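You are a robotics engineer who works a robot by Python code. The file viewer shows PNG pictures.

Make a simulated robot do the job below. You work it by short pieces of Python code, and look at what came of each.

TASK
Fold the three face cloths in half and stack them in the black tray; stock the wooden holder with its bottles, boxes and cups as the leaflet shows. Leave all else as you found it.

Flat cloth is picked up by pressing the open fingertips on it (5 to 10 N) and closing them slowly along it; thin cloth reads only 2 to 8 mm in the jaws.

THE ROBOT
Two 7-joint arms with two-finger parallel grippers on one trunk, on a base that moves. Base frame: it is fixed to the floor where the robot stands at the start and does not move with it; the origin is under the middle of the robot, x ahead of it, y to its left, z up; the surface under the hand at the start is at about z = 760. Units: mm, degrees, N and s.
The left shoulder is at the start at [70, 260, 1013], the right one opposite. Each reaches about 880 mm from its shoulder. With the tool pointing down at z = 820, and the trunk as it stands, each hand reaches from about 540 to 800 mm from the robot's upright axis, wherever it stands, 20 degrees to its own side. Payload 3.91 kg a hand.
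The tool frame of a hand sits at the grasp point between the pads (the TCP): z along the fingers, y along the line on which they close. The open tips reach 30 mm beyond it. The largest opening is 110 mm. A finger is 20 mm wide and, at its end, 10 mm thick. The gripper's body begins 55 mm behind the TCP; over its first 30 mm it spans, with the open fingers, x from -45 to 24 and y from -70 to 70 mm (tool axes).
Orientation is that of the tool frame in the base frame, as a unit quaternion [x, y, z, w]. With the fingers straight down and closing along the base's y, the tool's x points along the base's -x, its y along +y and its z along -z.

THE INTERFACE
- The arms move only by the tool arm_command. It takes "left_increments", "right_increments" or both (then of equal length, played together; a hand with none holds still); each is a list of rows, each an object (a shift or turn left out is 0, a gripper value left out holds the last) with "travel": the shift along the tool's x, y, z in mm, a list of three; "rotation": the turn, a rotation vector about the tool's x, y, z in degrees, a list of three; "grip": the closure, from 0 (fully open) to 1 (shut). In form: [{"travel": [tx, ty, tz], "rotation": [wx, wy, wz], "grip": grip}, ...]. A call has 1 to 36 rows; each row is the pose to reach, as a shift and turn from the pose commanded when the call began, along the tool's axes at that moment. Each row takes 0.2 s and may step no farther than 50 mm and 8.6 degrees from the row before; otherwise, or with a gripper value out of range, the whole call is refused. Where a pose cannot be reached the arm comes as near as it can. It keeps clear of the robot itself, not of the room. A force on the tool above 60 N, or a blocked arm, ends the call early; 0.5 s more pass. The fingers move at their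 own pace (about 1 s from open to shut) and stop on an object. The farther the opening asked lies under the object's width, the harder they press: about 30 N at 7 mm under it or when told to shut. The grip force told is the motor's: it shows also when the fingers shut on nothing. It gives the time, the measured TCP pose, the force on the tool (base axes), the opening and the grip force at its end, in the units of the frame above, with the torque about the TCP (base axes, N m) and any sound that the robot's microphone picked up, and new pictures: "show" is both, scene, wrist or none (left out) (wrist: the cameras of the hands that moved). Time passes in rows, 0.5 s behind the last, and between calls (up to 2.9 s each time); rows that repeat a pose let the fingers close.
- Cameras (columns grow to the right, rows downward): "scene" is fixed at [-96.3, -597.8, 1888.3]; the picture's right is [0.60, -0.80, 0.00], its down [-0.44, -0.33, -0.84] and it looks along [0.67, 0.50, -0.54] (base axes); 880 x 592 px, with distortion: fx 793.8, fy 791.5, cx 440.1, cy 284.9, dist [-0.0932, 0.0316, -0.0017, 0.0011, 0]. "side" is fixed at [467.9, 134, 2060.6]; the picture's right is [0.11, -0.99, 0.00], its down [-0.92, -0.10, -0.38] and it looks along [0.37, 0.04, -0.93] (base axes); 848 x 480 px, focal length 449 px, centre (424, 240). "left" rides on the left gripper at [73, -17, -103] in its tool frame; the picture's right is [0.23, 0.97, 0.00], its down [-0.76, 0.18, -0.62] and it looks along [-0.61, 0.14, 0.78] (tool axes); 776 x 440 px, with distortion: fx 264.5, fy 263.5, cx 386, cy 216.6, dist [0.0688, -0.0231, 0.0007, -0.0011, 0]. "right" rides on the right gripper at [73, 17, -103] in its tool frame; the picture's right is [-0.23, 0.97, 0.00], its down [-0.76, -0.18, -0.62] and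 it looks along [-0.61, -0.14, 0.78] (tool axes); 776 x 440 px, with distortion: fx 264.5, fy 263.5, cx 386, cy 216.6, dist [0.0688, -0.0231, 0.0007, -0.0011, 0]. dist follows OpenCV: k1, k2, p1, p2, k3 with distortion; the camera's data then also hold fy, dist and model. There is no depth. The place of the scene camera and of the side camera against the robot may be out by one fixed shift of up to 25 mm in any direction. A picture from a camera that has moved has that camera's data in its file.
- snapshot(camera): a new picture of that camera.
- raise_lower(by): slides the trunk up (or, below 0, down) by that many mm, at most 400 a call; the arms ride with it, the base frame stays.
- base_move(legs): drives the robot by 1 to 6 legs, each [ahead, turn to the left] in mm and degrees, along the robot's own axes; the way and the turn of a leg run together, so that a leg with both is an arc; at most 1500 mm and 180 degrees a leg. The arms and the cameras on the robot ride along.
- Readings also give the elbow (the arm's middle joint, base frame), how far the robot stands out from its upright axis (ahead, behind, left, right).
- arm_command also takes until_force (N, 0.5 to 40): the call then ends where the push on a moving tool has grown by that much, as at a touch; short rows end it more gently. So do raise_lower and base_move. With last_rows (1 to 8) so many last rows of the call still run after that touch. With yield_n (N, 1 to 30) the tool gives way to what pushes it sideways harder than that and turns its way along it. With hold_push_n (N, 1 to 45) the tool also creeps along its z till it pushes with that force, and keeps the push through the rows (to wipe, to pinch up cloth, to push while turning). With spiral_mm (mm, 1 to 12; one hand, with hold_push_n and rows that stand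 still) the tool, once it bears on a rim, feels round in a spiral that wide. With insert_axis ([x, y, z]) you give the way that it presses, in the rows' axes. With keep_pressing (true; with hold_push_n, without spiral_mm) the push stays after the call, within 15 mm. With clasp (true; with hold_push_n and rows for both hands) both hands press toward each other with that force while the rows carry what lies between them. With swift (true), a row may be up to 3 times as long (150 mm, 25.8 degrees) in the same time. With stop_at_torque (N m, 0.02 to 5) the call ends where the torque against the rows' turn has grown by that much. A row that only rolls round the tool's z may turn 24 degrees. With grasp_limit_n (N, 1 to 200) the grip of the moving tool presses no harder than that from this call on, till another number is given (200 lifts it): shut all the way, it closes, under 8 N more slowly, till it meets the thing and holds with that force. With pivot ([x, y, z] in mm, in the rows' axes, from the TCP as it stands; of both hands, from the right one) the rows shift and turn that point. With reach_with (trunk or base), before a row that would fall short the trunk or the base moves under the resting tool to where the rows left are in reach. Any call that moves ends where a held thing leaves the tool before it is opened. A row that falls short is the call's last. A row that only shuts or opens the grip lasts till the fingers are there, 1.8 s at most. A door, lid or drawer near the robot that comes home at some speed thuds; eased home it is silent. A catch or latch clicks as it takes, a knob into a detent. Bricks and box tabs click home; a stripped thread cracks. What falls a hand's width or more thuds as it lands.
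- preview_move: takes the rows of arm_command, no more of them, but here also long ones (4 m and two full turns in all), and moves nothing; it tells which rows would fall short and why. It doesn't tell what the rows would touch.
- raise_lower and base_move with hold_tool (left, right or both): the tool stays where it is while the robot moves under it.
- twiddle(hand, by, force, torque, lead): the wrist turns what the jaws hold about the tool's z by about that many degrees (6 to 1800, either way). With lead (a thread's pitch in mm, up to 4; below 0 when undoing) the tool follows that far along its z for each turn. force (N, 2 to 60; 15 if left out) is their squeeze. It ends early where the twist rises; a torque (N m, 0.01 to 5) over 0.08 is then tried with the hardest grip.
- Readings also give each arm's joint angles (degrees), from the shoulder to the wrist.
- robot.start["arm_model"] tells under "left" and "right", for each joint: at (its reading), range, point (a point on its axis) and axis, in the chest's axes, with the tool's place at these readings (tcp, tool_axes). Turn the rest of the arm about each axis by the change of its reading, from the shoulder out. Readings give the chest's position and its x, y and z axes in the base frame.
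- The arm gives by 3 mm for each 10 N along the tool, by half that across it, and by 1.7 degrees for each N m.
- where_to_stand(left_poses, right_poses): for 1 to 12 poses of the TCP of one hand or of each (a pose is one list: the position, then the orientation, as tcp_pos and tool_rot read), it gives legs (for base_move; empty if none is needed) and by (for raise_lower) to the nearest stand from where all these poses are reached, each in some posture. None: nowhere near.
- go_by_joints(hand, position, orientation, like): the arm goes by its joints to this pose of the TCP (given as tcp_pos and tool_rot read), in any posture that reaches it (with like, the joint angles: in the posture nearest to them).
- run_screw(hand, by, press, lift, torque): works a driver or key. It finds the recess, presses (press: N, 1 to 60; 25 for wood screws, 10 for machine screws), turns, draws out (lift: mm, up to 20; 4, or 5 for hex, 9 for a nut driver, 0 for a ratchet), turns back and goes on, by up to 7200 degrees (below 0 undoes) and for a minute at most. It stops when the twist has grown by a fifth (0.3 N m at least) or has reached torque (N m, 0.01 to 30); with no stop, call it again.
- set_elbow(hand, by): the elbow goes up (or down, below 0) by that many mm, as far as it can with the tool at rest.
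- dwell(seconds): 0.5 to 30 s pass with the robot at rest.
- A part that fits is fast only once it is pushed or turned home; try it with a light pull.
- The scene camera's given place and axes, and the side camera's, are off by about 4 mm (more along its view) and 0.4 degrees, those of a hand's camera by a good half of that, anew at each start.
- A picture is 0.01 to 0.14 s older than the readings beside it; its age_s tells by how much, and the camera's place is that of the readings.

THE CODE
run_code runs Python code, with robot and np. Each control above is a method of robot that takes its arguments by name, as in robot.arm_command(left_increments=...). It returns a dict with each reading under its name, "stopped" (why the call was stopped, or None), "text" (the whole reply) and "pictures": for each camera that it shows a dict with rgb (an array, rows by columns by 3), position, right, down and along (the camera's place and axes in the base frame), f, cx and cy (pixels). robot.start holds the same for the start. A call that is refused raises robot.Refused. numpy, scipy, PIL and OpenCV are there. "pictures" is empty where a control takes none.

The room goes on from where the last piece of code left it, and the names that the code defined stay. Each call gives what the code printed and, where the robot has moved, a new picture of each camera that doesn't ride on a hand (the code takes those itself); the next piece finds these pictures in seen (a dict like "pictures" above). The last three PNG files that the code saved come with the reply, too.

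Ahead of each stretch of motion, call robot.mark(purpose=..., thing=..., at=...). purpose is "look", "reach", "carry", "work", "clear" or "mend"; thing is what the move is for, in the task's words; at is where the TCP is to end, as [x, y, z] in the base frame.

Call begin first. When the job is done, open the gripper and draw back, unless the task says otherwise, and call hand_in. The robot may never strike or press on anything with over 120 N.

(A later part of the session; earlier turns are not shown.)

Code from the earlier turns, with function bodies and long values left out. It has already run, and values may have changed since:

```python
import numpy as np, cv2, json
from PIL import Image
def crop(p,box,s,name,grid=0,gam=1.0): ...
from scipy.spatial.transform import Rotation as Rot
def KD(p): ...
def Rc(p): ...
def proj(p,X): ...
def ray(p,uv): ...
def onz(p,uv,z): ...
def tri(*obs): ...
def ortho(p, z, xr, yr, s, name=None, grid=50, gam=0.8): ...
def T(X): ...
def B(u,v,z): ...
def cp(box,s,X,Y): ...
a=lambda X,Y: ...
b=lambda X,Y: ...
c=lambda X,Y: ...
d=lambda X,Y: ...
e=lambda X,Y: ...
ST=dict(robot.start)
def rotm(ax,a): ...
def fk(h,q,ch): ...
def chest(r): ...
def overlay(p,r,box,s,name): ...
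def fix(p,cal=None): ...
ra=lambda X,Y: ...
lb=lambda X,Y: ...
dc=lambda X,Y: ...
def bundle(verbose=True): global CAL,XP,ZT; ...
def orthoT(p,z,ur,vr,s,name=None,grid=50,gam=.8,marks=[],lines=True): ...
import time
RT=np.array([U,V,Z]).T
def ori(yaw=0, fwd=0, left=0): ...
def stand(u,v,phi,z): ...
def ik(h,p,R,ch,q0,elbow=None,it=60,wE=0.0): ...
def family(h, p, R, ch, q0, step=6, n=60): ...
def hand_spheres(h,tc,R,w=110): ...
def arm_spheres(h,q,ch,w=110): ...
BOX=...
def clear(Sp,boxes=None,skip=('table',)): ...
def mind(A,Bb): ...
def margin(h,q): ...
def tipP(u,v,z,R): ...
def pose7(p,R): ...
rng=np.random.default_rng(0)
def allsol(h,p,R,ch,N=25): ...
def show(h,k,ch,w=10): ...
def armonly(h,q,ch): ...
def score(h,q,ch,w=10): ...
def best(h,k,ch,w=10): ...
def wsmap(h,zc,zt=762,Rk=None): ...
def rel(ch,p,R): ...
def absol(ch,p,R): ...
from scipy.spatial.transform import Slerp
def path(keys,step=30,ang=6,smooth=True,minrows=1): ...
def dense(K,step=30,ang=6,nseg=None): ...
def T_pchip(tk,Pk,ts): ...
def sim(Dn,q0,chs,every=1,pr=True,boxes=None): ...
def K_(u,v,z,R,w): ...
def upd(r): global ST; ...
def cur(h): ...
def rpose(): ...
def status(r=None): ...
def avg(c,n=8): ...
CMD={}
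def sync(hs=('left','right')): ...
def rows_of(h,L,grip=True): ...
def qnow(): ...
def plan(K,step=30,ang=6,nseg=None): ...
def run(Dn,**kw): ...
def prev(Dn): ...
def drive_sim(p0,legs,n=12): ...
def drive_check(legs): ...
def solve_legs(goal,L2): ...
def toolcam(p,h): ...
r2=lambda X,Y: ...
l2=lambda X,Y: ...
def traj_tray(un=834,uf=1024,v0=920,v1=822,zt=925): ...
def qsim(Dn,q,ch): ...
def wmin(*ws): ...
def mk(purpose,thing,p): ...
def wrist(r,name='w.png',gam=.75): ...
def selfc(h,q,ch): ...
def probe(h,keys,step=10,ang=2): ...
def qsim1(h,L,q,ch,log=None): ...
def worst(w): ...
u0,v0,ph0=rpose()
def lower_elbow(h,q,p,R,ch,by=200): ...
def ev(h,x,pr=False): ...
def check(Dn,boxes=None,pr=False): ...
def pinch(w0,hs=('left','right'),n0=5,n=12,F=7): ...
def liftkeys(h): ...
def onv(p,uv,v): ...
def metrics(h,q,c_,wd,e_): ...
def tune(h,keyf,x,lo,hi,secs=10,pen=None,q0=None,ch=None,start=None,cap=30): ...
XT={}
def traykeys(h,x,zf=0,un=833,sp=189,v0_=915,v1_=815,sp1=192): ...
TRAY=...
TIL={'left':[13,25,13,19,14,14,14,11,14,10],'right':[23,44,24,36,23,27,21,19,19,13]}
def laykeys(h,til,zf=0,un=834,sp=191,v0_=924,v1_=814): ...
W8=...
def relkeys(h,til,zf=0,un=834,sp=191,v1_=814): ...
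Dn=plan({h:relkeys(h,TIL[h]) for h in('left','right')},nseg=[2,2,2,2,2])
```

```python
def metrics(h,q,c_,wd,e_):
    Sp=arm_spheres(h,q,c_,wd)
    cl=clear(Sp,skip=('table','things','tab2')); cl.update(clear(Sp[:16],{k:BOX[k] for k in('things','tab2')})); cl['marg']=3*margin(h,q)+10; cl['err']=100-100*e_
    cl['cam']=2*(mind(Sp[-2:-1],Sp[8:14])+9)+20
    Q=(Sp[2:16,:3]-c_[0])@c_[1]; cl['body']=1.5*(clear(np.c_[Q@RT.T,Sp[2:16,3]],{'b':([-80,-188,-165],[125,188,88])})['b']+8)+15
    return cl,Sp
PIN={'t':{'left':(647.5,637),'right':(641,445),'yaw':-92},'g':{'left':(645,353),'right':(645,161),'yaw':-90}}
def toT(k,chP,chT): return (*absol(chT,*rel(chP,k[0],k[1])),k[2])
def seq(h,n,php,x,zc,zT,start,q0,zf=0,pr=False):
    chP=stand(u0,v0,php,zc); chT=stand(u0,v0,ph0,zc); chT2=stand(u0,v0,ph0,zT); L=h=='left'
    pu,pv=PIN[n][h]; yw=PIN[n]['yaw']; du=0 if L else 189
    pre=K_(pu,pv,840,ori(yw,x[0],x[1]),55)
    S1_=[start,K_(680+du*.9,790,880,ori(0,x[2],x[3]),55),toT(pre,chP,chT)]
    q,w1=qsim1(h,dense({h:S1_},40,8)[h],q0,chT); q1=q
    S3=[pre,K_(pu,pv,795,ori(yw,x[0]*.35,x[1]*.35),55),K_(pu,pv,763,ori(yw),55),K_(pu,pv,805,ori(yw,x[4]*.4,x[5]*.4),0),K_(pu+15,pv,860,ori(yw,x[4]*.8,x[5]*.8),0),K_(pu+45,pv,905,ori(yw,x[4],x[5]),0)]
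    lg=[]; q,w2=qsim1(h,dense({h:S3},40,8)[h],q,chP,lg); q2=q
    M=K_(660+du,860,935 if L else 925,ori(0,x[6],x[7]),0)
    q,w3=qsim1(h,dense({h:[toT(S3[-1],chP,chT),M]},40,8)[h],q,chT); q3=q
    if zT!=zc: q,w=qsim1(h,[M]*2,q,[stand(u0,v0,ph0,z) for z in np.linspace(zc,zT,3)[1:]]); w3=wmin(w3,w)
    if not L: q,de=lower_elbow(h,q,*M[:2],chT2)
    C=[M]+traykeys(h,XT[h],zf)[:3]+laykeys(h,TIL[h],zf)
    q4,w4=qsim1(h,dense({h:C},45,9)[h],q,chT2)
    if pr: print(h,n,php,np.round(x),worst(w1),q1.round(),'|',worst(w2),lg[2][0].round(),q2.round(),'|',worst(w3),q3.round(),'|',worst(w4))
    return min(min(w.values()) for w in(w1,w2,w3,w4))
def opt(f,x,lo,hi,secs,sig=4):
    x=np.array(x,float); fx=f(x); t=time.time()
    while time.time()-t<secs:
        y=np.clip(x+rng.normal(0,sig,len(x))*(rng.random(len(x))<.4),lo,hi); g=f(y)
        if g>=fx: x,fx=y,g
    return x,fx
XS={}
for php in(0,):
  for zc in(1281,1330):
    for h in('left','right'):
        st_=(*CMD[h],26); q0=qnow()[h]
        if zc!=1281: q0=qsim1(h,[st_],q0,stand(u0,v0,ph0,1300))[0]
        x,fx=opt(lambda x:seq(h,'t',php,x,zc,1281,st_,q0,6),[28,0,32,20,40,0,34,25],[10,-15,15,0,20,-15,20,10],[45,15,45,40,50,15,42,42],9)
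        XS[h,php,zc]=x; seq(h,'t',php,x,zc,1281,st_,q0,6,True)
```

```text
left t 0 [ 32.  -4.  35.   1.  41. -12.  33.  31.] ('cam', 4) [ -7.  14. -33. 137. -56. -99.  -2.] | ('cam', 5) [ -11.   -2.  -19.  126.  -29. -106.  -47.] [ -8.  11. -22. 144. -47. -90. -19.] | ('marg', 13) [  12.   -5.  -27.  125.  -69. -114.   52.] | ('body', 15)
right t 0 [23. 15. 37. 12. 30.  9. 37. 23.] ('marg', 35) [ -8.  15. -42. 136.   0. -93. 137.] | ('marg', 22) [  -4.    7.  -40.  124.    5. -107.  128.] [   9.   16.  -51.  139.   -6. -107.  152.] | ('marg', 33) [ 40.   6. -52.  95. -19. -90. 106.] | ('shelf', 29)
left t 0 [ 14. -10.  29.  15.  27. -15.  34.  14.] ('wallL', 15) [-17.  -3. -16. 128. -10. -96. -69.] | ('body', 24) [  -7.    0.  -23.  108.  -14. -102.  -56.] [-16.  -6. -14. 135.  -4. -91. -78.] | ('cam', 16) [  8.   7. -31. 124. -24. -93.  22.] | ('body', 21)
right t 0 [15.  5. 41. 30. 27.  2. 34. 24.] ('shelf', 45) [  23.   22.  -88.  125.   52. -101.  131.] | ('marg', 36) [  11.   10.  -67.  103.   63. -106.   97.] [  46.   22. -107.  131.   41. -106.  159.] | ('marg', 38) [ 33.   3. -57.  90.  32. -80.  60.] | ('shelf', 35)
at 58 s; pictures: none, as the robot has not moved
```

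```python
def seq(h,n,leg,x,zc,zT,start,q0,zf=0,pr=False,ret=False):
    sP=drive_sim((u0,v0,ph0),[leg],30)[-1]
    chP=stand(*sP,zc); chT=stand(u0,v0,ph0,zc); chT2=stand(u0,v0,ph0,zT); L=h=='left'
    pu,pv=PIN[n][h]; yw=PIN[n]['yaw']; du=0 if L else 189
    pre=K_(pu-10,pv,845,ori(yw,x[0],x[1]),55)
    S1_=[start,toT(pre,chP,chT)]
    q,w1=qsim1(h,dense({h:S1_},40,8)[h],q0,chT); q1=q
    S3=[pre,K_(pu,pv,795,ori(yw,x[0]*.35,x[1]*.35),55),K_(pu,pv,763,ori(yw),55),K_(pu,pv,805,ori(yw,x[4]*.4,x[5]*.4),0),K_(pu+5,pv,860,ori(yw,x[4]*.8,x[5]*.8),0),K_(pu+10,pv,900,ori(yw,x[4],x[5]),0)]
    lg=[]; q,w2=qsim1(h,dense({h:S3},40,8)[h],q,chP,lg); q2=q
    M=K_(670+du,860,935 if L else 925,ori(0,x[6],x[7]),0)
    q,w3=qsim1(h,dense({h:[toT(S3[-1],chP,chT),M]},40,8)[h],q,chT); q3=q
    if zT!=zc: q,w=qsim1(h,[M]*2,q,[stand(u0,v0,ph0,z) for z in np.linspace(zc,zT,3)[1:]]); w3=wmin(w3,w)
    de=0
    if not L and not ret: q,de=lower_elbow(h,q,*M[:2],chT2)
    C=[M]+traykeys(h,XT[h],zf)[:3]+laykeys(h,TIL[h],zf)
    q4,w4=qsim1(h,dense({h:C},45,9)[h],q,chT2)
    if pr: print(h,n,leg,zc,np.round(x),worst(w1),q1.round(),'|',worst(w2),lg[2][0].round(),q2.round(),'|',worst(w3),q3.round(),'|',de,worst(w4))
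    return min(min(w.values()) for w in(w1,w2,w3,w4))
for leg in((-110,-30),(-170,-28)):
  for zc in(1281,):
    for h in('left','right'):
        st_=(*CMD[h],26); q0=qnow()[h]
        x,fx=opt(lambda x:min(28,seq(h,'t',leg,x,zc,1281,st_,q0,6)),[28,0,32,20,35,0,34,25],[10,-15,15,0,20,-15,20,10],[45,15,45,40,50,15,42,42],9)
        XS[h,leg,zc]=x; seq(h,'t',leg,x,zc,1281,st_,q0,6,True)
```

```text
left t (-110, -30) 1281 [36.  1. 34. 37. 33. -6. 40. 22.] ('wallL', 12) [ 10.  17. -39. 125. -46. -94.  -9.] | ('body', 8) [   4.   -7.  -13.  110.  -33. -104.  -54.] [ -1. -11.  -8. 130. -33. -98. -61.] | ('cam', 12) [  14.    5.  -31.  128.  -51. -100.   47.] | 0 ('shelf', 22)
right t (-110, -30) 1281 [30.  9. 32. 17. 35. 13. 35. 23.] ('marg', 39) [ 11.  18. -52. 126. -10. -96. 162.] | ('marg', 28) [   6.    1.  -33.  111.    1. -105.  130.] [ 12.  17. -47. 132.  -8. -96. 157.] | ('marg', 56) [ 39.   5. -48.  94. -23. -89. 106.] | -4 ('shelf', 34)
left t (-170, -28) 1281 [32.  6. 24. 10. 42.  5. 33. 25.] ('cam', 7) [ 12.   6. -26. 114. -52. -96. -22.] | ('body', 4) [  14.  -10.   -5.   96.  -47. -104.  -48.] [ 17.  10. -29. 120. -52. -95. -17.] | ('cam', 7) [  17.    5.  -36.  125.  -40. -108.   38.] | 0 ('shelf', 23)
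right t (-170, -28) 1281 [33. -8. 33.  6. 38.  4. 35. 23.] ('marg', 28) [  35.   15.  -78.  112.   11. -109.  163.] | ('body', 27) [  19.    4.  -46.  100.   20. -106.  125.] [  36.   21.  -75.  122.   13. -103.  162.] | ('marg', 51) [ 38.   6. -51.  95.  -6. -89.  92.] | -1 ('shelf', 36)
at 58 s; pictures: none, as the robot has not moved
```

```python
def start_at(h,zc):
    # the hands first draw back from under the shelf, then the trunk rises
    du=0 if h=='left' else 185
    k=K_(690+du*.8,770,865,ori(0,35,14 if h=='left' else 25),55)
    q,w=qsim1(h,dense({h:[(*CMD[h],26),k]},40,8)[h],qnow()[h],chest(ST))
    return (k[0]+[0,0,zc-1281],k[1],55),q,w
for leg,zc in(((-60,-32),1335),((-110,-30),1320),((-110,-24),1335),((-110,-36),1335),((-150,-30),1335)):
    for h in('left',):
        st_,q0,w=start_at(h,zc)
        x,fx=opt(lambda x:min(28,seq(h,'t',leg,x,zc,1281,st_,q0,6)),[22,0,32,20,30,0,36,20],[5,-15,15,0,15,-15,20,10],[45,15,45,40,50,15,42,42],7)
        XS[h,leg,zc]=x; print(worst(w),end=' '); seq(h,'t',leg,x,zc,1281,st_,q0,6,True)
```

```text
('wallL', 3) left t (-60, -32) 1335 [14. -6. 16. 28. 31. -3. 36. 15.] ('body', 16) [  -9.   -9.   -9.  121.  -27. -100.  -62.] | ('body', 20) [   1.   -5.  -14.   98.  -27. -101.  -55.] [ -1.  12. -30. 130. -31. -95. -32.] | ('cam', 17) [ 14.  13. -39. 122. -24. -90.  32.] | 0 ('wallL', 18)
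('wallL', 3) left t (-110, -30) 1320 [23.  2. 37. 13. 28. -6. 39. 11.] ('wallL', 11) [  3.   5. -25. 117. -34. -97. -39.] | ('body', 15) [   7.   -6.  -12.   96.  -30. -101.  -55.] [ -2.  -9.  -8. 124. -32. -97. -61.] | ('body', 12) [  5.   4. -25. 125. -22. -86.  14.] | 0 ('body', 21)
('wallL', 3) left t (-110, -24) 1335 [17. -1. 32. 39. 27. -3. 41. 10.] ('wallL', 16) [  3.  -7. -15. 108. -41. -99. -49.] | ('body', 15) [ 12.  -8. -14.  82. -38. -98. -50.] [  4.  -6. -16. 117. -41. -97. -48.] | ('body', 21) [  5.   9. -30. 123. -17. -82.  16.] | 0 ('body', 20)
('wallL', 3) left t (-110, -36) 1335 [15. -4. 28.  9. 32. -6. 32. 15.] ('wallL', 17) [  -4.   -7.   -4.  117.  -28. -100.  -61.] | ('body', 24) [   5.   -5.   -6.   94.  -27. -100.  -58.] [ -5.   3. -12. 127. -29. -89. -49.] | ('cam', 17) [ 12.   8. -35. 121. -23. -94.  25.] | 0 ('wallL', 19)
('wallL', 3) left t (-150, -30) 1335 [22.  6. 28. 18. 24. -2. 34. 17.] ('wallL', 13) [  9.   6. -26. 108. -39. -96. -32.] | ('body', 14) [ 13.  -5. -10.  85. -38. -97. -49.] [   6.  -10.   -5.  114.  -41. -100.  -54.] | ('cam', 14) [ 14.  11. -38. 121. -30. -93.  35.] | 0 ('body', 21)
at 58 s; pictures: none, as the robot has not moved
```

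```python
def fullkeys(h,n,leg,x,zc=None,zf=6):
    zc=zc or ST['chest position'][2]
    sP=drive_sim((u0,v0,ph0),[leg],30)[-1]; chP=stand(*sP,zc); chT=stand(u0,v0,ph0,ST['chest position'][2]); L=h=='left'
    pu,pv=PIN[n][h]; yw=PIN[n]['yaw']; du=0 if L else 189
    S3=[K_(pu-10,pv,845,ori(yw,x[0],x[1]),55),K_(pu,pv,795,ori(yw,x[0]*.35,x[1]*.35),55),K_(pu,pv,761,ori(yw),55),K_(pu,pv,805,ori(yw,x[4]*.4,x[5]*.4),0),K_(pu+5,pv,860,ori(yw,x[4]*.8,x[5]*.8),0),K_(pu+10,pv,900,ori(yw,x[4],x[5]),0)]
    return [toT(k,chP,chT) for k in S3]+[K_(670+du,860,935 if L else 925,ori(0,x[6],x[7]),0)]
for leg in((-110,-30),(-110,-36),(-140,-36)):
    xl=[33,-2,0,0,36,-3,40,20]; xr=[30,5,0,0,35,5,35,23]
    K={'left':fullkeys('left','t',leg,xl),'right':fullkeys('right','t',leg,xr)}
    Dn=plan(K,nseg=[8,3,2,2,2,2,8]); print(leg); check(Dn)
```

```text
(-110, -30)
sim left 27 rows [ 12   5 -29 128 -47 -97  41] {'wallL': 36, 'marg': 27, 'cam': 8, 'body': 9}
sim right 27 rows [ 39   5 -49  94 -15 -89  99] {'marg': 29, 'body': 33}
arms 5
preview: every row is in reach
(-110, -36)
sim left 27 rows [ 13   5 -29 128 -46 -97  41] {'wallL': 17, 'marg': 26, 'cam': 7, 'body': 22}
sim right 27 rows [ 39   5 -49  94 -17 -89 101] {'marg': 33, 'body': 18}
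arms 8
preview: every row is in reach
(-140, -36)
sim left 27 rows [ 12   3 -27 128 -50 -97  42] {'wallL': -7, 'marg': 28, 'cam': 11, 'body': 16}
sim right 27 rows [ 39   5 -48  93 -19 -89 102] {'marg': 39, 'body': 9}
arms 8
preview: every row is in reach
at 58 s; pictures: scene, side
```

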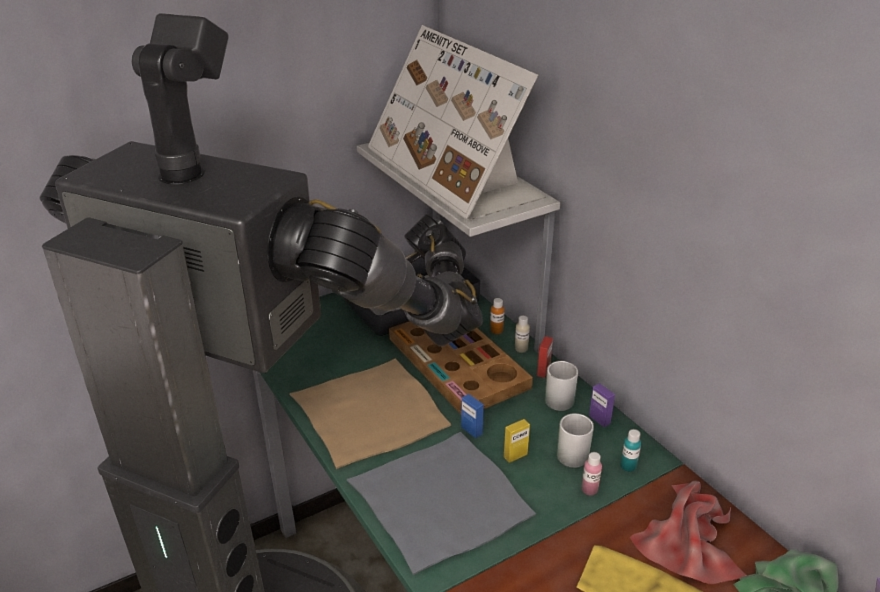

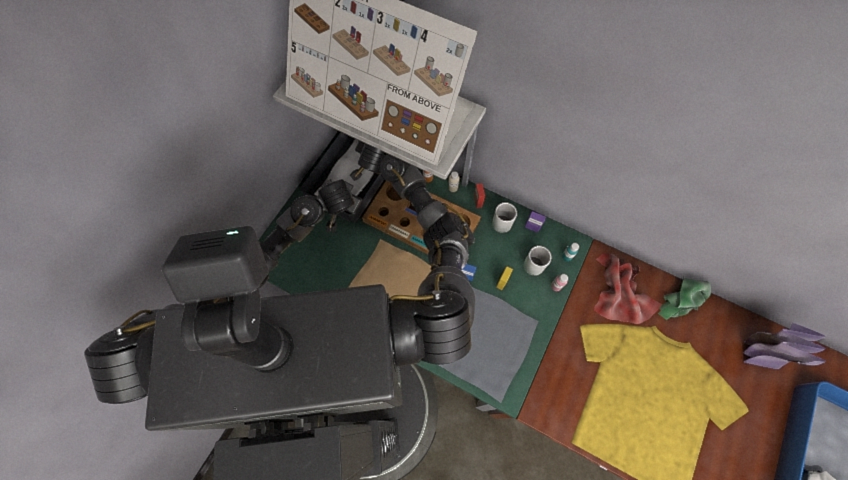

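```python
leg=(-110,-31); xl=[33,-2,0,0,36,-3,40,20]; xr=[30,5,0,0,35,5,35,23]
def midkey(h,k,dz=15,f=.5):
    p0,R0_=CMD[h]; Rm=Slerp([0,1],Rot.from_matrix([R0_,k[1]]))([f]).as_matrix()[0]
    return (p0+(k[0]-p0)*f+[0,0,dz],Rm,k[2])
K={}
for h,x in(('left',xl),('right',xr)):
    k=fullkeys(h,'t',leg,x)[0]; K[h]=[midkey(h,k,18,.35),k]
Dn=plan(K,step=32,ang=7)
if check(Dn,TRAY):
    mk('reach','tan face cloth',tipP(641,445,763,ori()))
    r=run(Dn)
    drive_check([leg])
```

```text
sim left 11 rows [  0   8 -22 126 -44 -92 -28] {'cam': 6, 'body': 34, 'rimN': 27.0, 'rimR': 35.0}
sim right 11 rows [  15   17  -55  124  -12 -100  166] {'marg': 29, 'rimR': 26.0}
arms 4
preview: every row is in reach
t 61.1 stopped None robot (np.float64(320.5), np.float64(522.1), 35.3) trunk 1281.3 out [460.0, 280.0, 360.0, 420.0]
  left tcp [586.5 860.7 870.4] tip [601.  868.3 845.3] z [ 0.48  0.25 -0.84] w 55.3 gf 0.0 F [ 0.1 -0.3  0.1] q [  0   7 -21 126 -46 -92 -27] E [230. 819. 905.] wallL 73.0
  right tcp [684.4 690.  869.5] tip [696.1 699.9 843.7] z [ 0.39  0.33 -0.86] w 55.1 gf 0.1 F [-0.   1.7  0.9] q [ 15  17 -56 124 -13 -99 167] E [670. 341. 930.] shelf 205.0
  >> ["left joints allow a turn about the tool's z of: [150.0, -210.0]", "right joints allow a turn about the tool's z of: [10.0, -350.0]"]
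end [218.3 485.3   4.3] {'lwallL': 83.0, 'ltable': 67.0, 'lthings': 109.0, 'rtable': 66.0, 'rthings': 52.0}
at 61 s; pictures: scene, side
```

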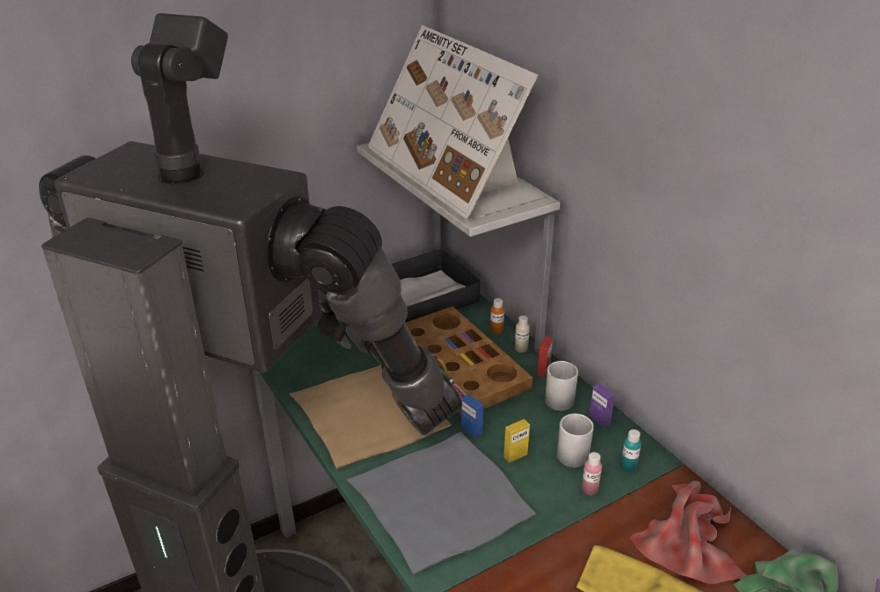

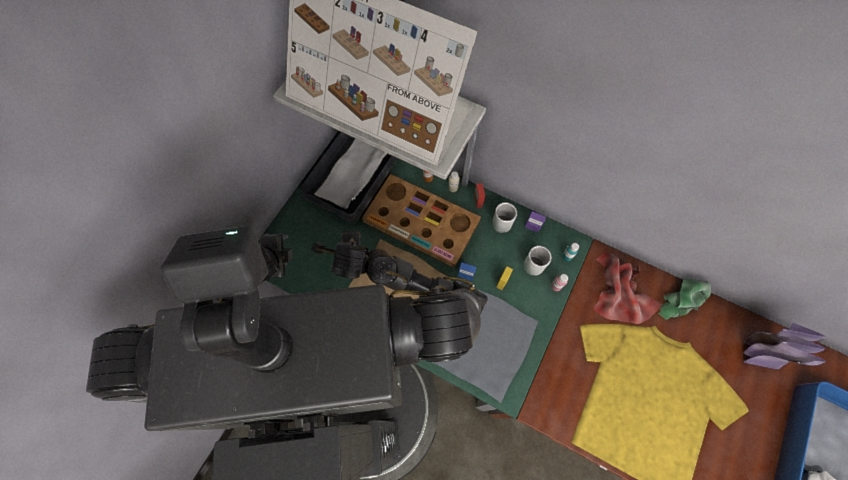

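```python
r=upd(robot.base_move(legs=[list(leg)])); sync(); status()
S7=avg('scene',8); D7=avg('side',8)
A=[orthoT(p,770,(760,1110),(740,1000),2.2,gam=.6) for p in(S7,D7)]
Image.fromarray(np.hstack(A)).save('a.png')
def downkeys(h,n,x):
    pu,pv=PIN[n][h]; yw=PIN[n]['yaw']
    return [K_(pu,pv,795,ori(yw,x[0]*.35,x[1]*.35),55),K_(pu,pv,767,ori(yw),55)]
Dn=plan({'left':downkeys('left','t',xl),'right':downkeys('right','t',xr)},step=22,ang=6)
if check(Dn):
    r=run(Dn,show='wrist'); W4=wrist(r)
```

```text
t 63.4 stopped None robot (np.float64(218.4), np.float64(480.0), 4.0) trunk 1281.3 out [460.0, 280.0, 360.0, 420.0]
  left tcp [620.7 637.5 870.3] tip [637.2 636.7 845.2] z [ 0.55 -0.03 -0.84] w 55.3 gf 0.0 F [ 0.1 -0.3  0.3] q [  0   8 -21 126 -47 -92 -26] E [296. 788. 905.] wallL 125.0
  right tcp [617.6 440.4 869.8] tip [632.7 442.8 844. ] z [ 0.5   0.08 -0.86] w 55.1 gf 0.0 F [0.7 1.4 1. ] q [ 15  17 -56 124 -12 -99 167] E [426. 149. 930.] shelf 282.0
sim left 6 rows [   8  -12   -3   98  -35 -111  -59] {'marg': 22, 'cam': 35, 'body': 3}
sim right 6 rows [   9   -5  -28   99   -1 -109  125] {'marg': 27, 'body': 24}
arms 47
preview: every row is in reach
t 65.7 stopped None robot (np.float64(218.4), np.float64(480.0), 4.0) trunk 1281.1 out [500.0, 280.0, 320.0, 320.0]
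  left tcp [647.7 636.9 796.6] tip [647.7 636.8 766.6] z [ 0. -0. -1.] w 55.3 gf 0.1 F [-0.  -0.2  0.2] q [   8   -7  -14  100  -13 -110  -70] E [353. 702. 914.] wallL 188.0
  right tcp [641.5 445.2 797. ] tip [641.4 445.2 767. ] z [-0.  0. -1.] w 55.1 gf 0.1 F [-0.1 -0.1  0.1] q [   9   -5  -28   99   -1 -109  125] E [387. 283. 914.] shelf 216.0
  >> ["left joints allow a turn about the tool's z of: [30.0, -30.0]", "right joints allow a turn about the tool's z of: [80.0, -40.0]"]
at 66 s; pictures: scene, side, a.png, w.png
```

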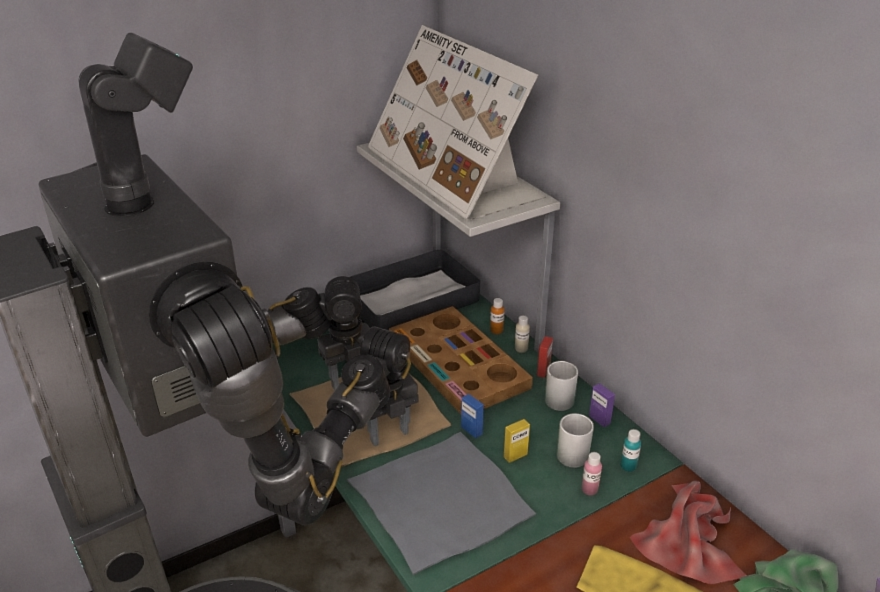

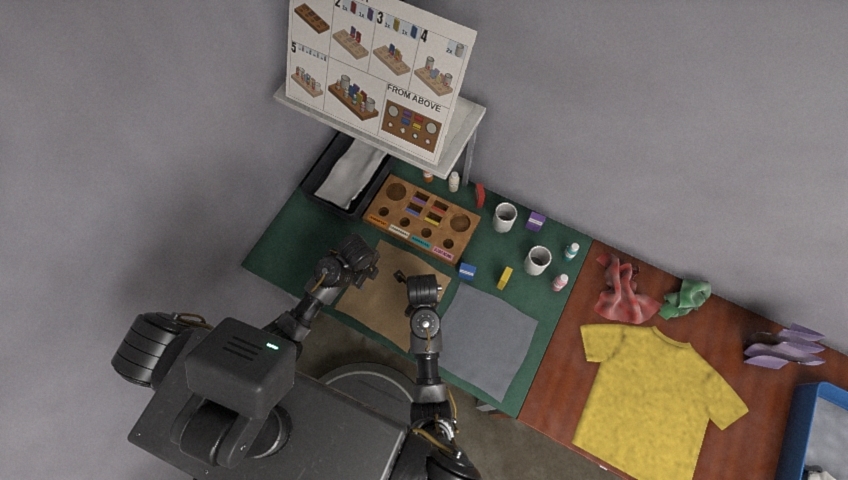

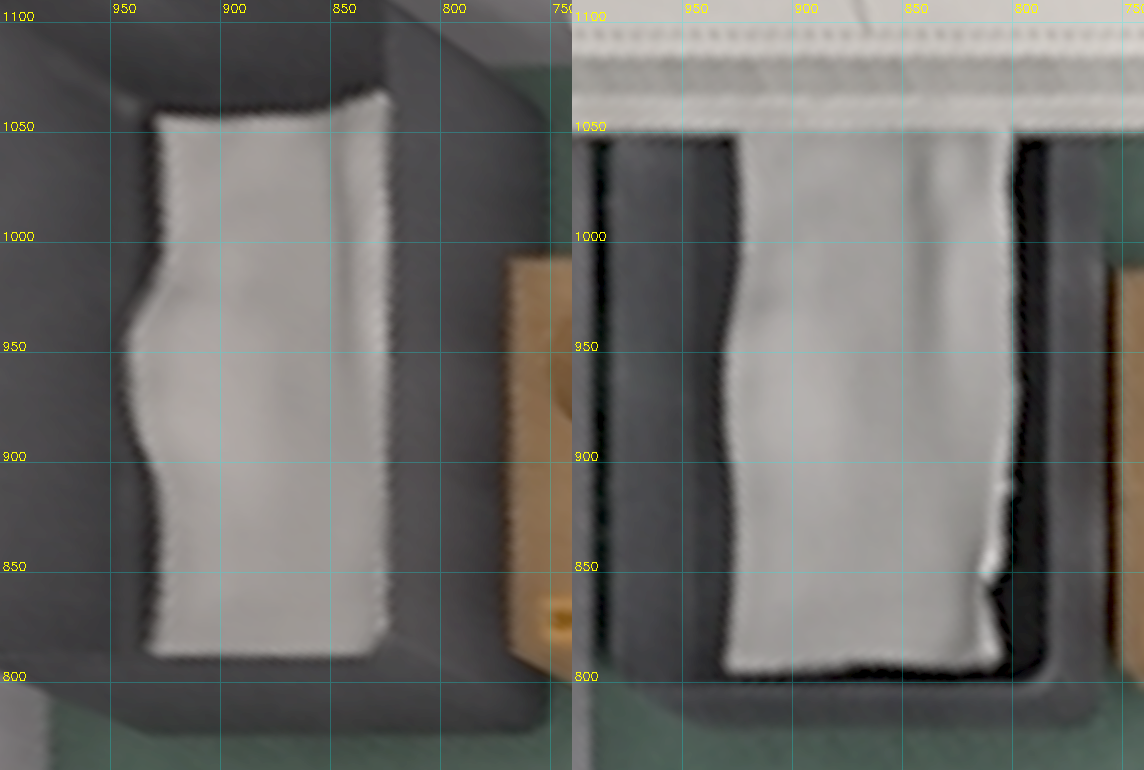

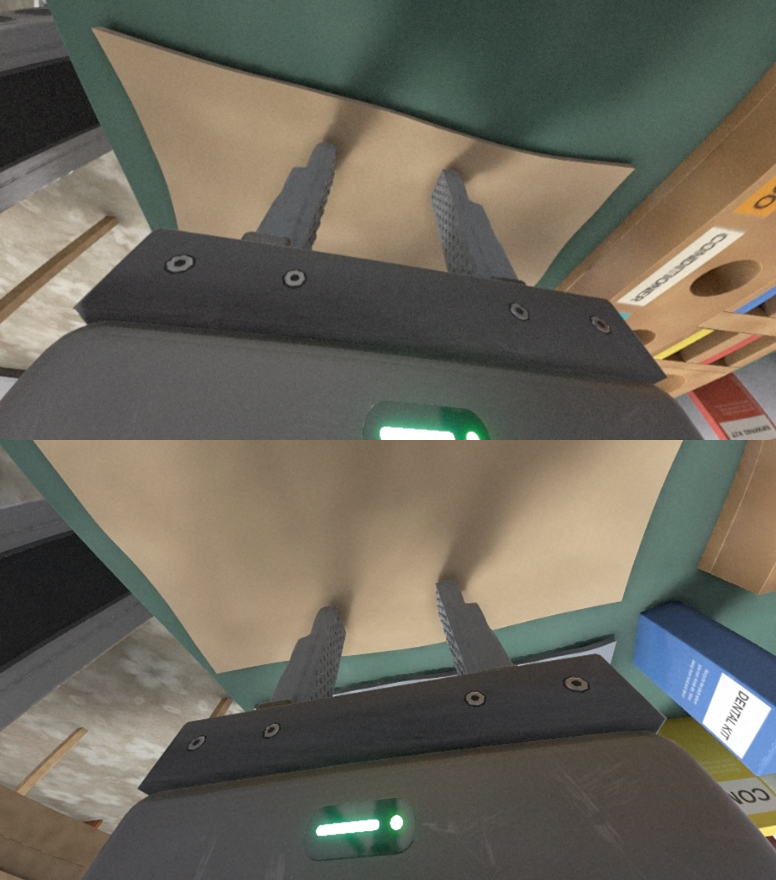

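```python
WT=W4
for h,uvs in(('left',[(92,29),(634,167)]),('right',[(217,232),(622,160)])):
    print(h,[T(onz(fix(W4[h]),uv,763)) for uv in uvs])
mk('work','tan face cloth',tipP(641,445,763,ori()))
r=pinch(55,n0=4); W5=wrist(r)
```

```text
left [array([520.4, 675.4, 763. ]), array([782.5, 663.9, 763. ])]
right [array([514.5, 428.8, 763. ]), array([768.5, 417.7, 763. ])]
    left off by [-1.7 -0.8 -3. ] 0.1
    right off by [-0.3  0.8 -3.7] 0.5
t 74.4 stopped None robot (np.float64(218.4), np.float64(480.0), 4.0) trunk 1281.1 out [500.0, 280.0, 320.0, 320.0]
  left tcp [645.8 636.2 794. ] tip [645.8 636.2 764. ] z [-0. -0. -1.] w 7.0 gf 12.9 F [-3.7 -0.2  7.2] q [   8   -6  -14   99  -13 -109  -70] E [352. 703. 914.] wallL 188.0
  right tcp [640.7 445.8 793.3] tip [640.9 445.8 763.3] z [ 0.01 -0.   -1.  ] w 6.1 gf 6.9 F [ 1.  -1.2  6.5] q [   9   -5  -28   99   -1 -108  126] E [386. 281. 914.] shelf 220.0
  >> ["left joints allow a turn about the tool's z of: [30.0, -30.0]", "right joints allow a turn about the tool's z of: [80.0, -40.0]"]
at 74 s; pictures: scene, side, w.png
```

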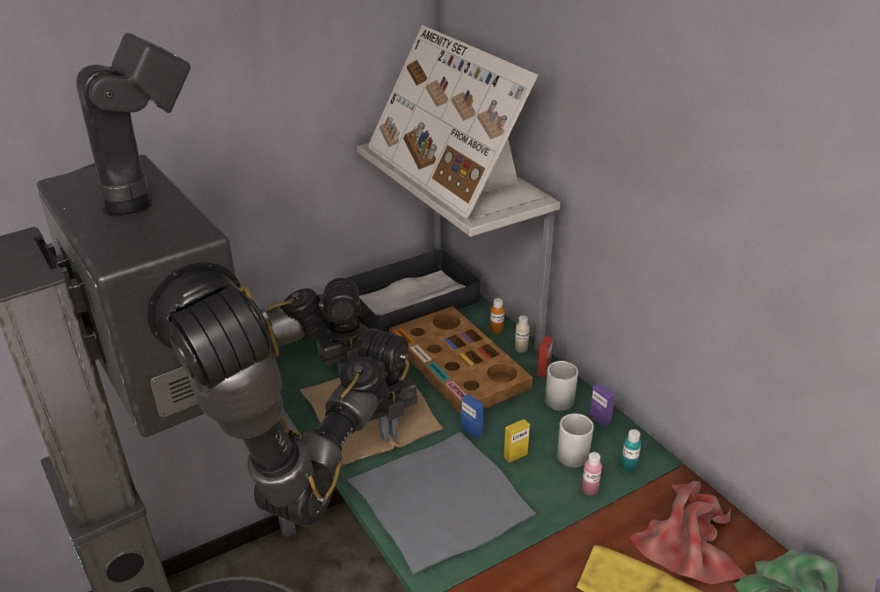

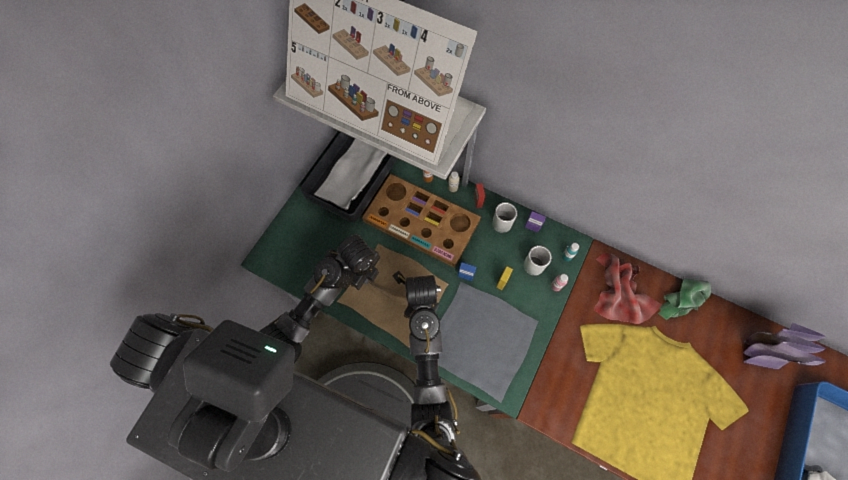

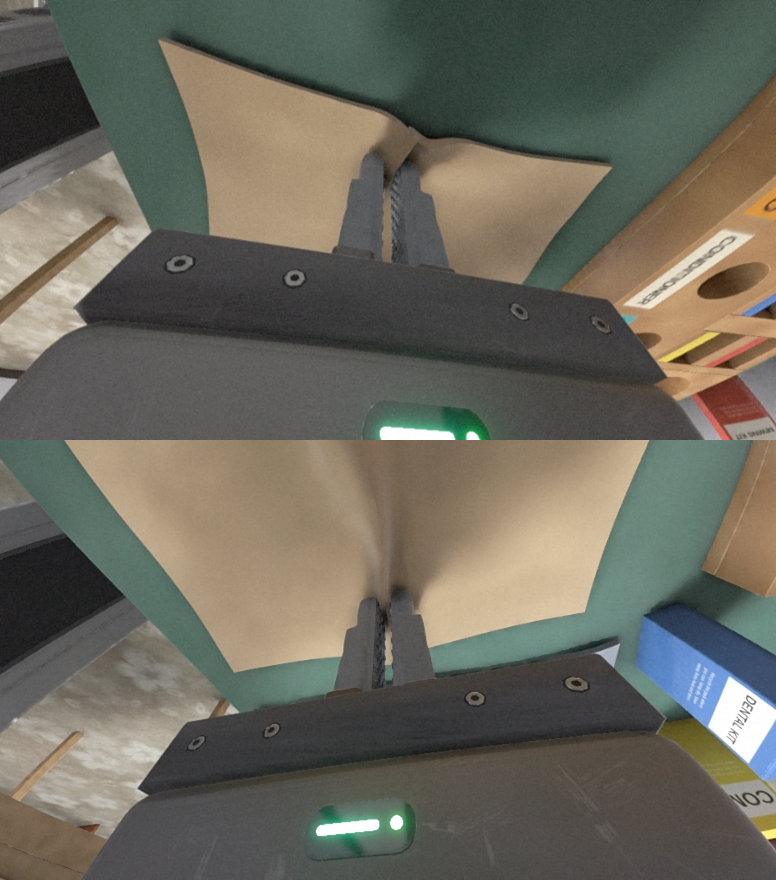

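```python
r=robot.snapshot(camera='left'); print(r['text'][:900])
L8=avg('left',3); R8=avg('right',3)
a1=crop(L8,(300,90,480,270),4,'a.png',gam=.7); a2=crop(R8,(300,90,480,270),4,'a.png',gam=.7)
Image.fromarray(np.hstack([a1,a2])).save('a.png')
```

```text
taken
at 74 s; pictures: a.png
```

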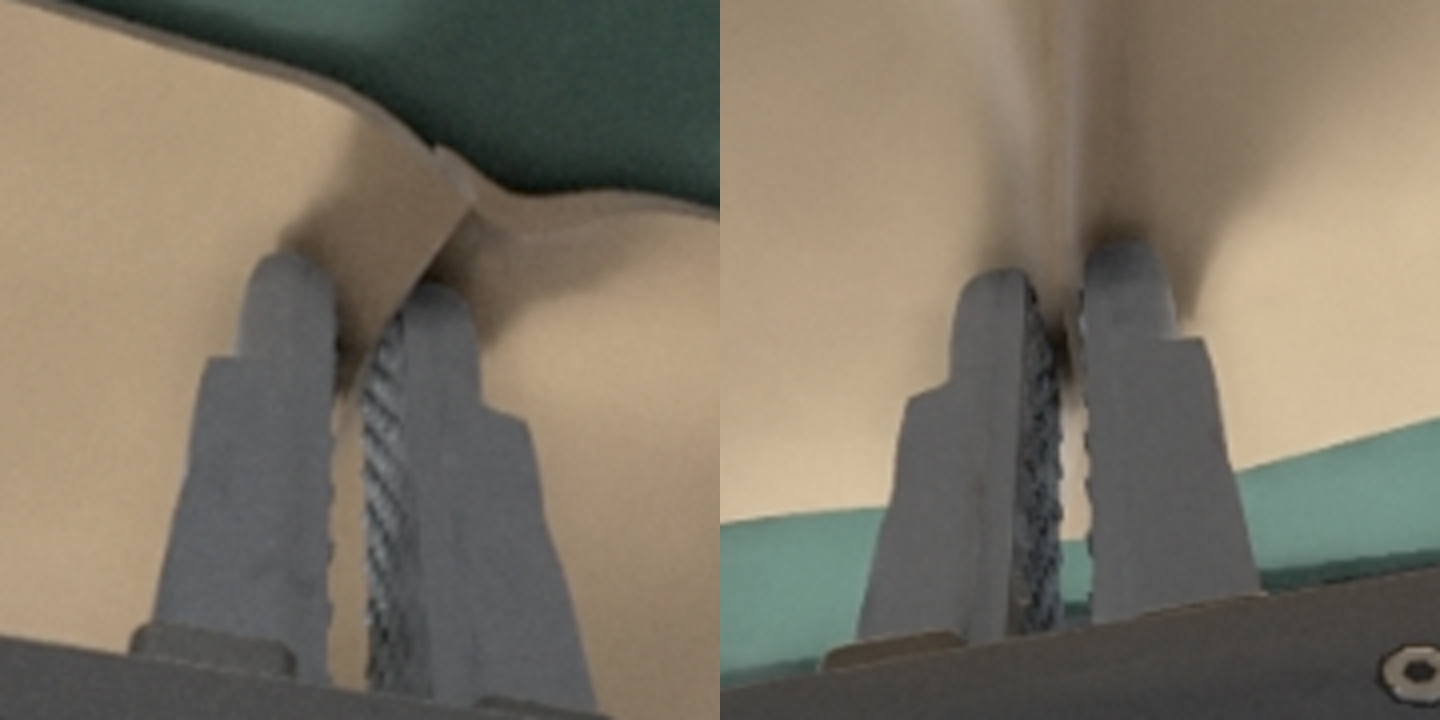

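```python
r=upd(robot.dwell(seconds=0.5)); status()
```

```text
t 74.9 stopped None robot (np.float64(218.4), np.float64(480.0), 4.0) trunk 1281.1 out [500.0, 280.0, 320.0, 320.0]
  left tcp [645.8 636.2 794. ] tip [645.8 636.2 764. ] z [-0. -0. -1.] w 7.0 gf 12.4 F [-3.8 -0.2  7.1] q [   8   -6  -14   99  -13 -109  -70] E [352. 703. 914.] wallL 188.0
  right tcp [640.7 445.8 793.3] tip [640.9 445.8 763.3] z [ 0.01 -0.   -1.  ] w 6.1 gf 6.9 F [ 1.1 -1.1  6.5] q [   9   -5  -28   99   -1 -108  126] E [386. 281. 914.] shelf 220.0
at 75 s; pictures: scene, side
```

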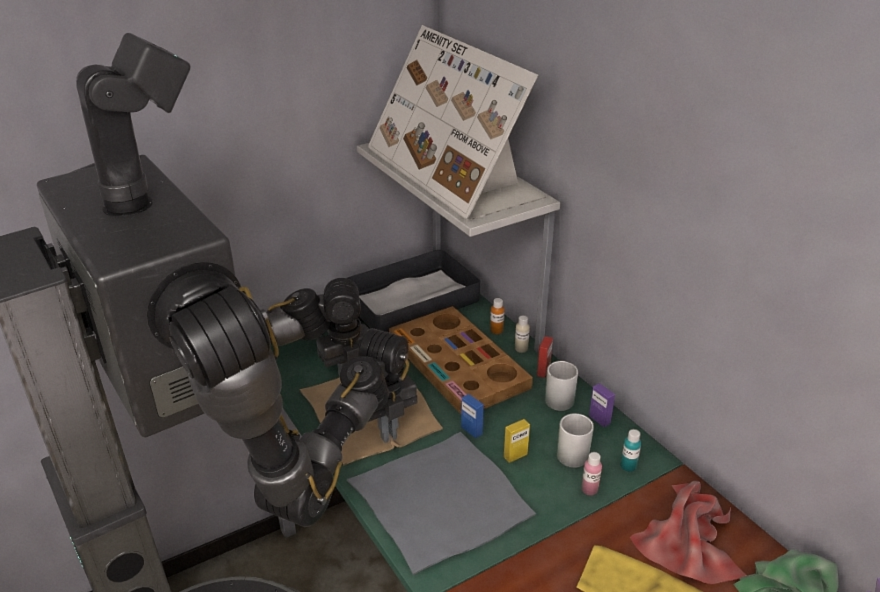

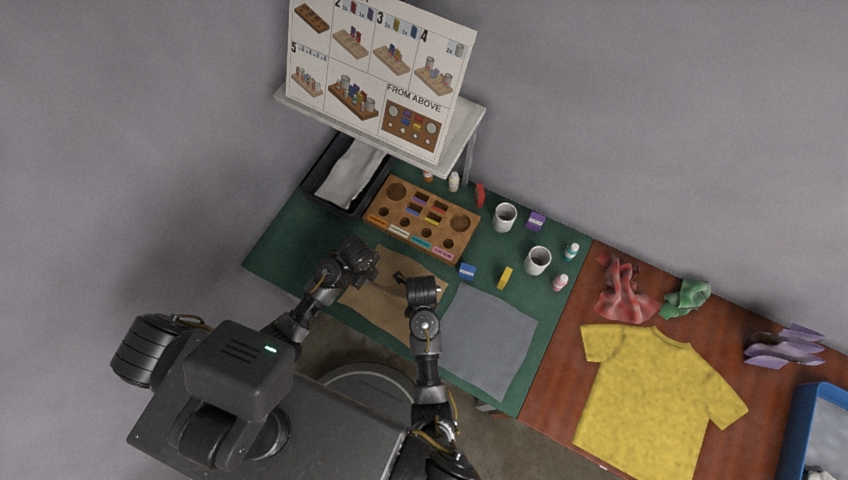

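```python
def upkeys(h,n,x):
    pu,pv=PIN[n][h]; yw=PIN[n]['yaw']; s=-1.5 if h=='left' else 1.5
    return [K_(pu,pv+s*.6,805,ori(yw,x[4]*.4,x[5]*.4),0),K_(pu+5,pv+s,860,ori(yw,x[4]*.8,x[5]*.8),0),K_(pu+10,pv+s,900,ori(yw,x[4],x[5]),0)]
xl=[33,-2,0,0,36,0,40,20]; xr=[30,5,0,0,35,3,35,23]
Dn=plan({h:[(*CMD[h],0),upkeys(h,'t',x)[0]] for h,x in(('left',xl),('right',xr))},nseg=[2,4])
if check(Dn):
    r=run(Dn,show='wrist'); W6=wrist(r)
```

```text
sim left 6 rows [   4   -1  -20  113  -14 -104  -62] {'marg': 28, 'body': 22}
sim right 6 rows [   9    3  -39  112   -2 -105  137] {'marg': 30, 'body': 26}
arms 45
preview: every row is in reach
    right off by [ 1.1 -0.5 -3.7] 0.6
t 76.6 stopped None robot (np.float64(218.4), np.float64(480.1), 4.0) trunk 1281.1 out [480.0, 280.0, 320.0, 340.0]
  left tcp [641.4 636.  831.6] tip [648.9 636.  802.5] z [ 0.25 -0.   -0.97] w 4.2 gf 29.6 F [ 0.1 -0.3  0. ] q [   4   -1  -20  113  -15 -103  -62] E [323. 736. 906.] wallL 178.0
  right tcp [634.8 444.8 830.4] tip [641.8 445.2 801.2] z [ 0.23  0.02 -0.97] w 5.4 gf 5.7 F [0.4 1.  0.2] q [   9    4  -39  111   -2 -105  137] E [387. 230. 910.] shelf 244.0
  >> ["left joints allow a turn about the tool's z of: [100.0, -30.0]", "right joints allow a turn about the tool's z of: [40.0, -130.0]"]
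at 77 s; pictures: scene, side, w.png
```

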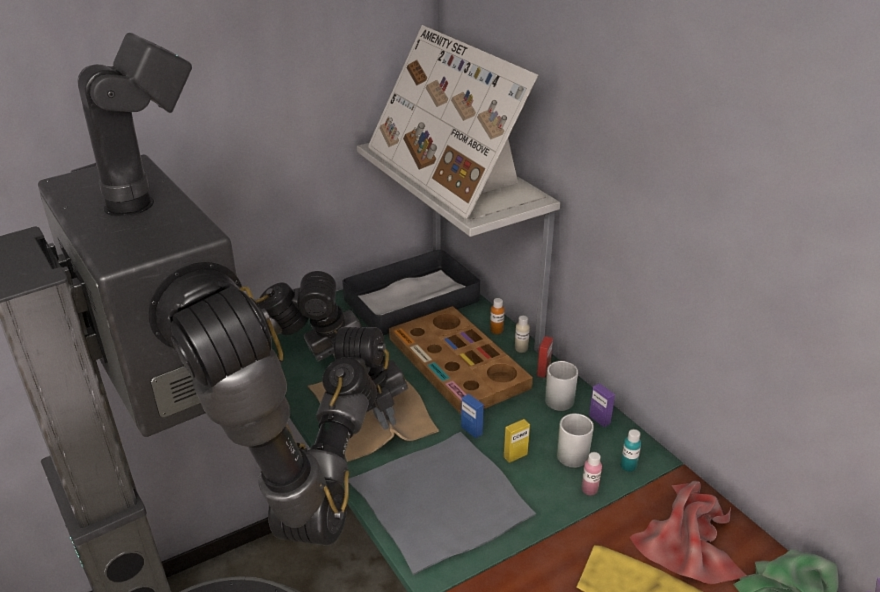

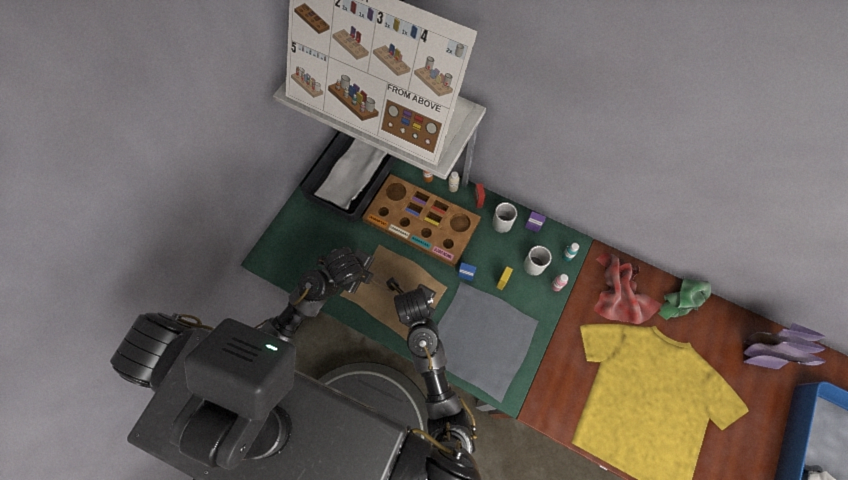

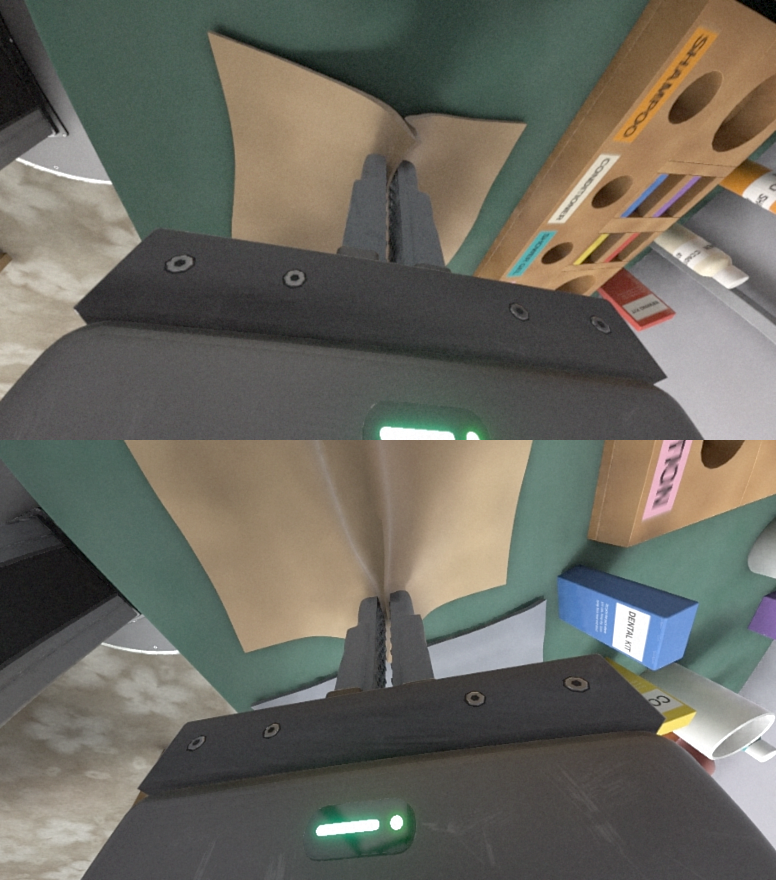

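```python
Dn=plan({h:upkeys(h,'t',x)[1:] for h,x in(('left',xl),('right',xr))},step=16,ang=4)
if check(Dn):
    r=run(Dn,show='wrist'); W6=wrist(r)
    print(drive_sim(rpose(),[(110,31.3)],30)[-1])
```

```text
sim left 7 rows [   8   12  -32  131  -22 -100  -40] {'cam': 26}
sim right 7 rows [  21   15  -57  128  -12 -108  166] {'marg': 28}
arms 49
preview: every row is in reach
    left off by [ 1.8  0.  -2.5] 0.5
t 78.5 stopped None robot (np.float64(218.4), np.float64(480.0), 4.0) trunk 1281.1 out [460.0, 280.0, 400.0, 410.0]
  left tcp [641.7 635.5 921.8] tip [659.2 635.7 897.4] z [ 0.58  0.01 -0.81] w 4.2 gf 30.2 F [-0.  -0.5  0.1] q [   8   12  -33  130  -22 -100  -40] E [340. 814. 915.] wallL 102.0
  right tcp [633.1 444.3 924.2] tip [650.3 445.9 899.7] z [ 0.57  0.05 -0.82] w 5.4 gf 5.8 F [1.1 1.9 0.8] q [  21   15  -57  128  -12 -108  166] E [461. 165. 940.] shelf 246.0
  >> ["left joints allow a turn about the tool's z of: [130.0, -210.0]", "right joints allow a turn about the tool's z of: [0.0, -140.0]"]
(np.float64(320.7121376746966), np.float64(516.5323498054995), 35.300000000000004)
at 79 s; pictures: scene, side, w.png
```

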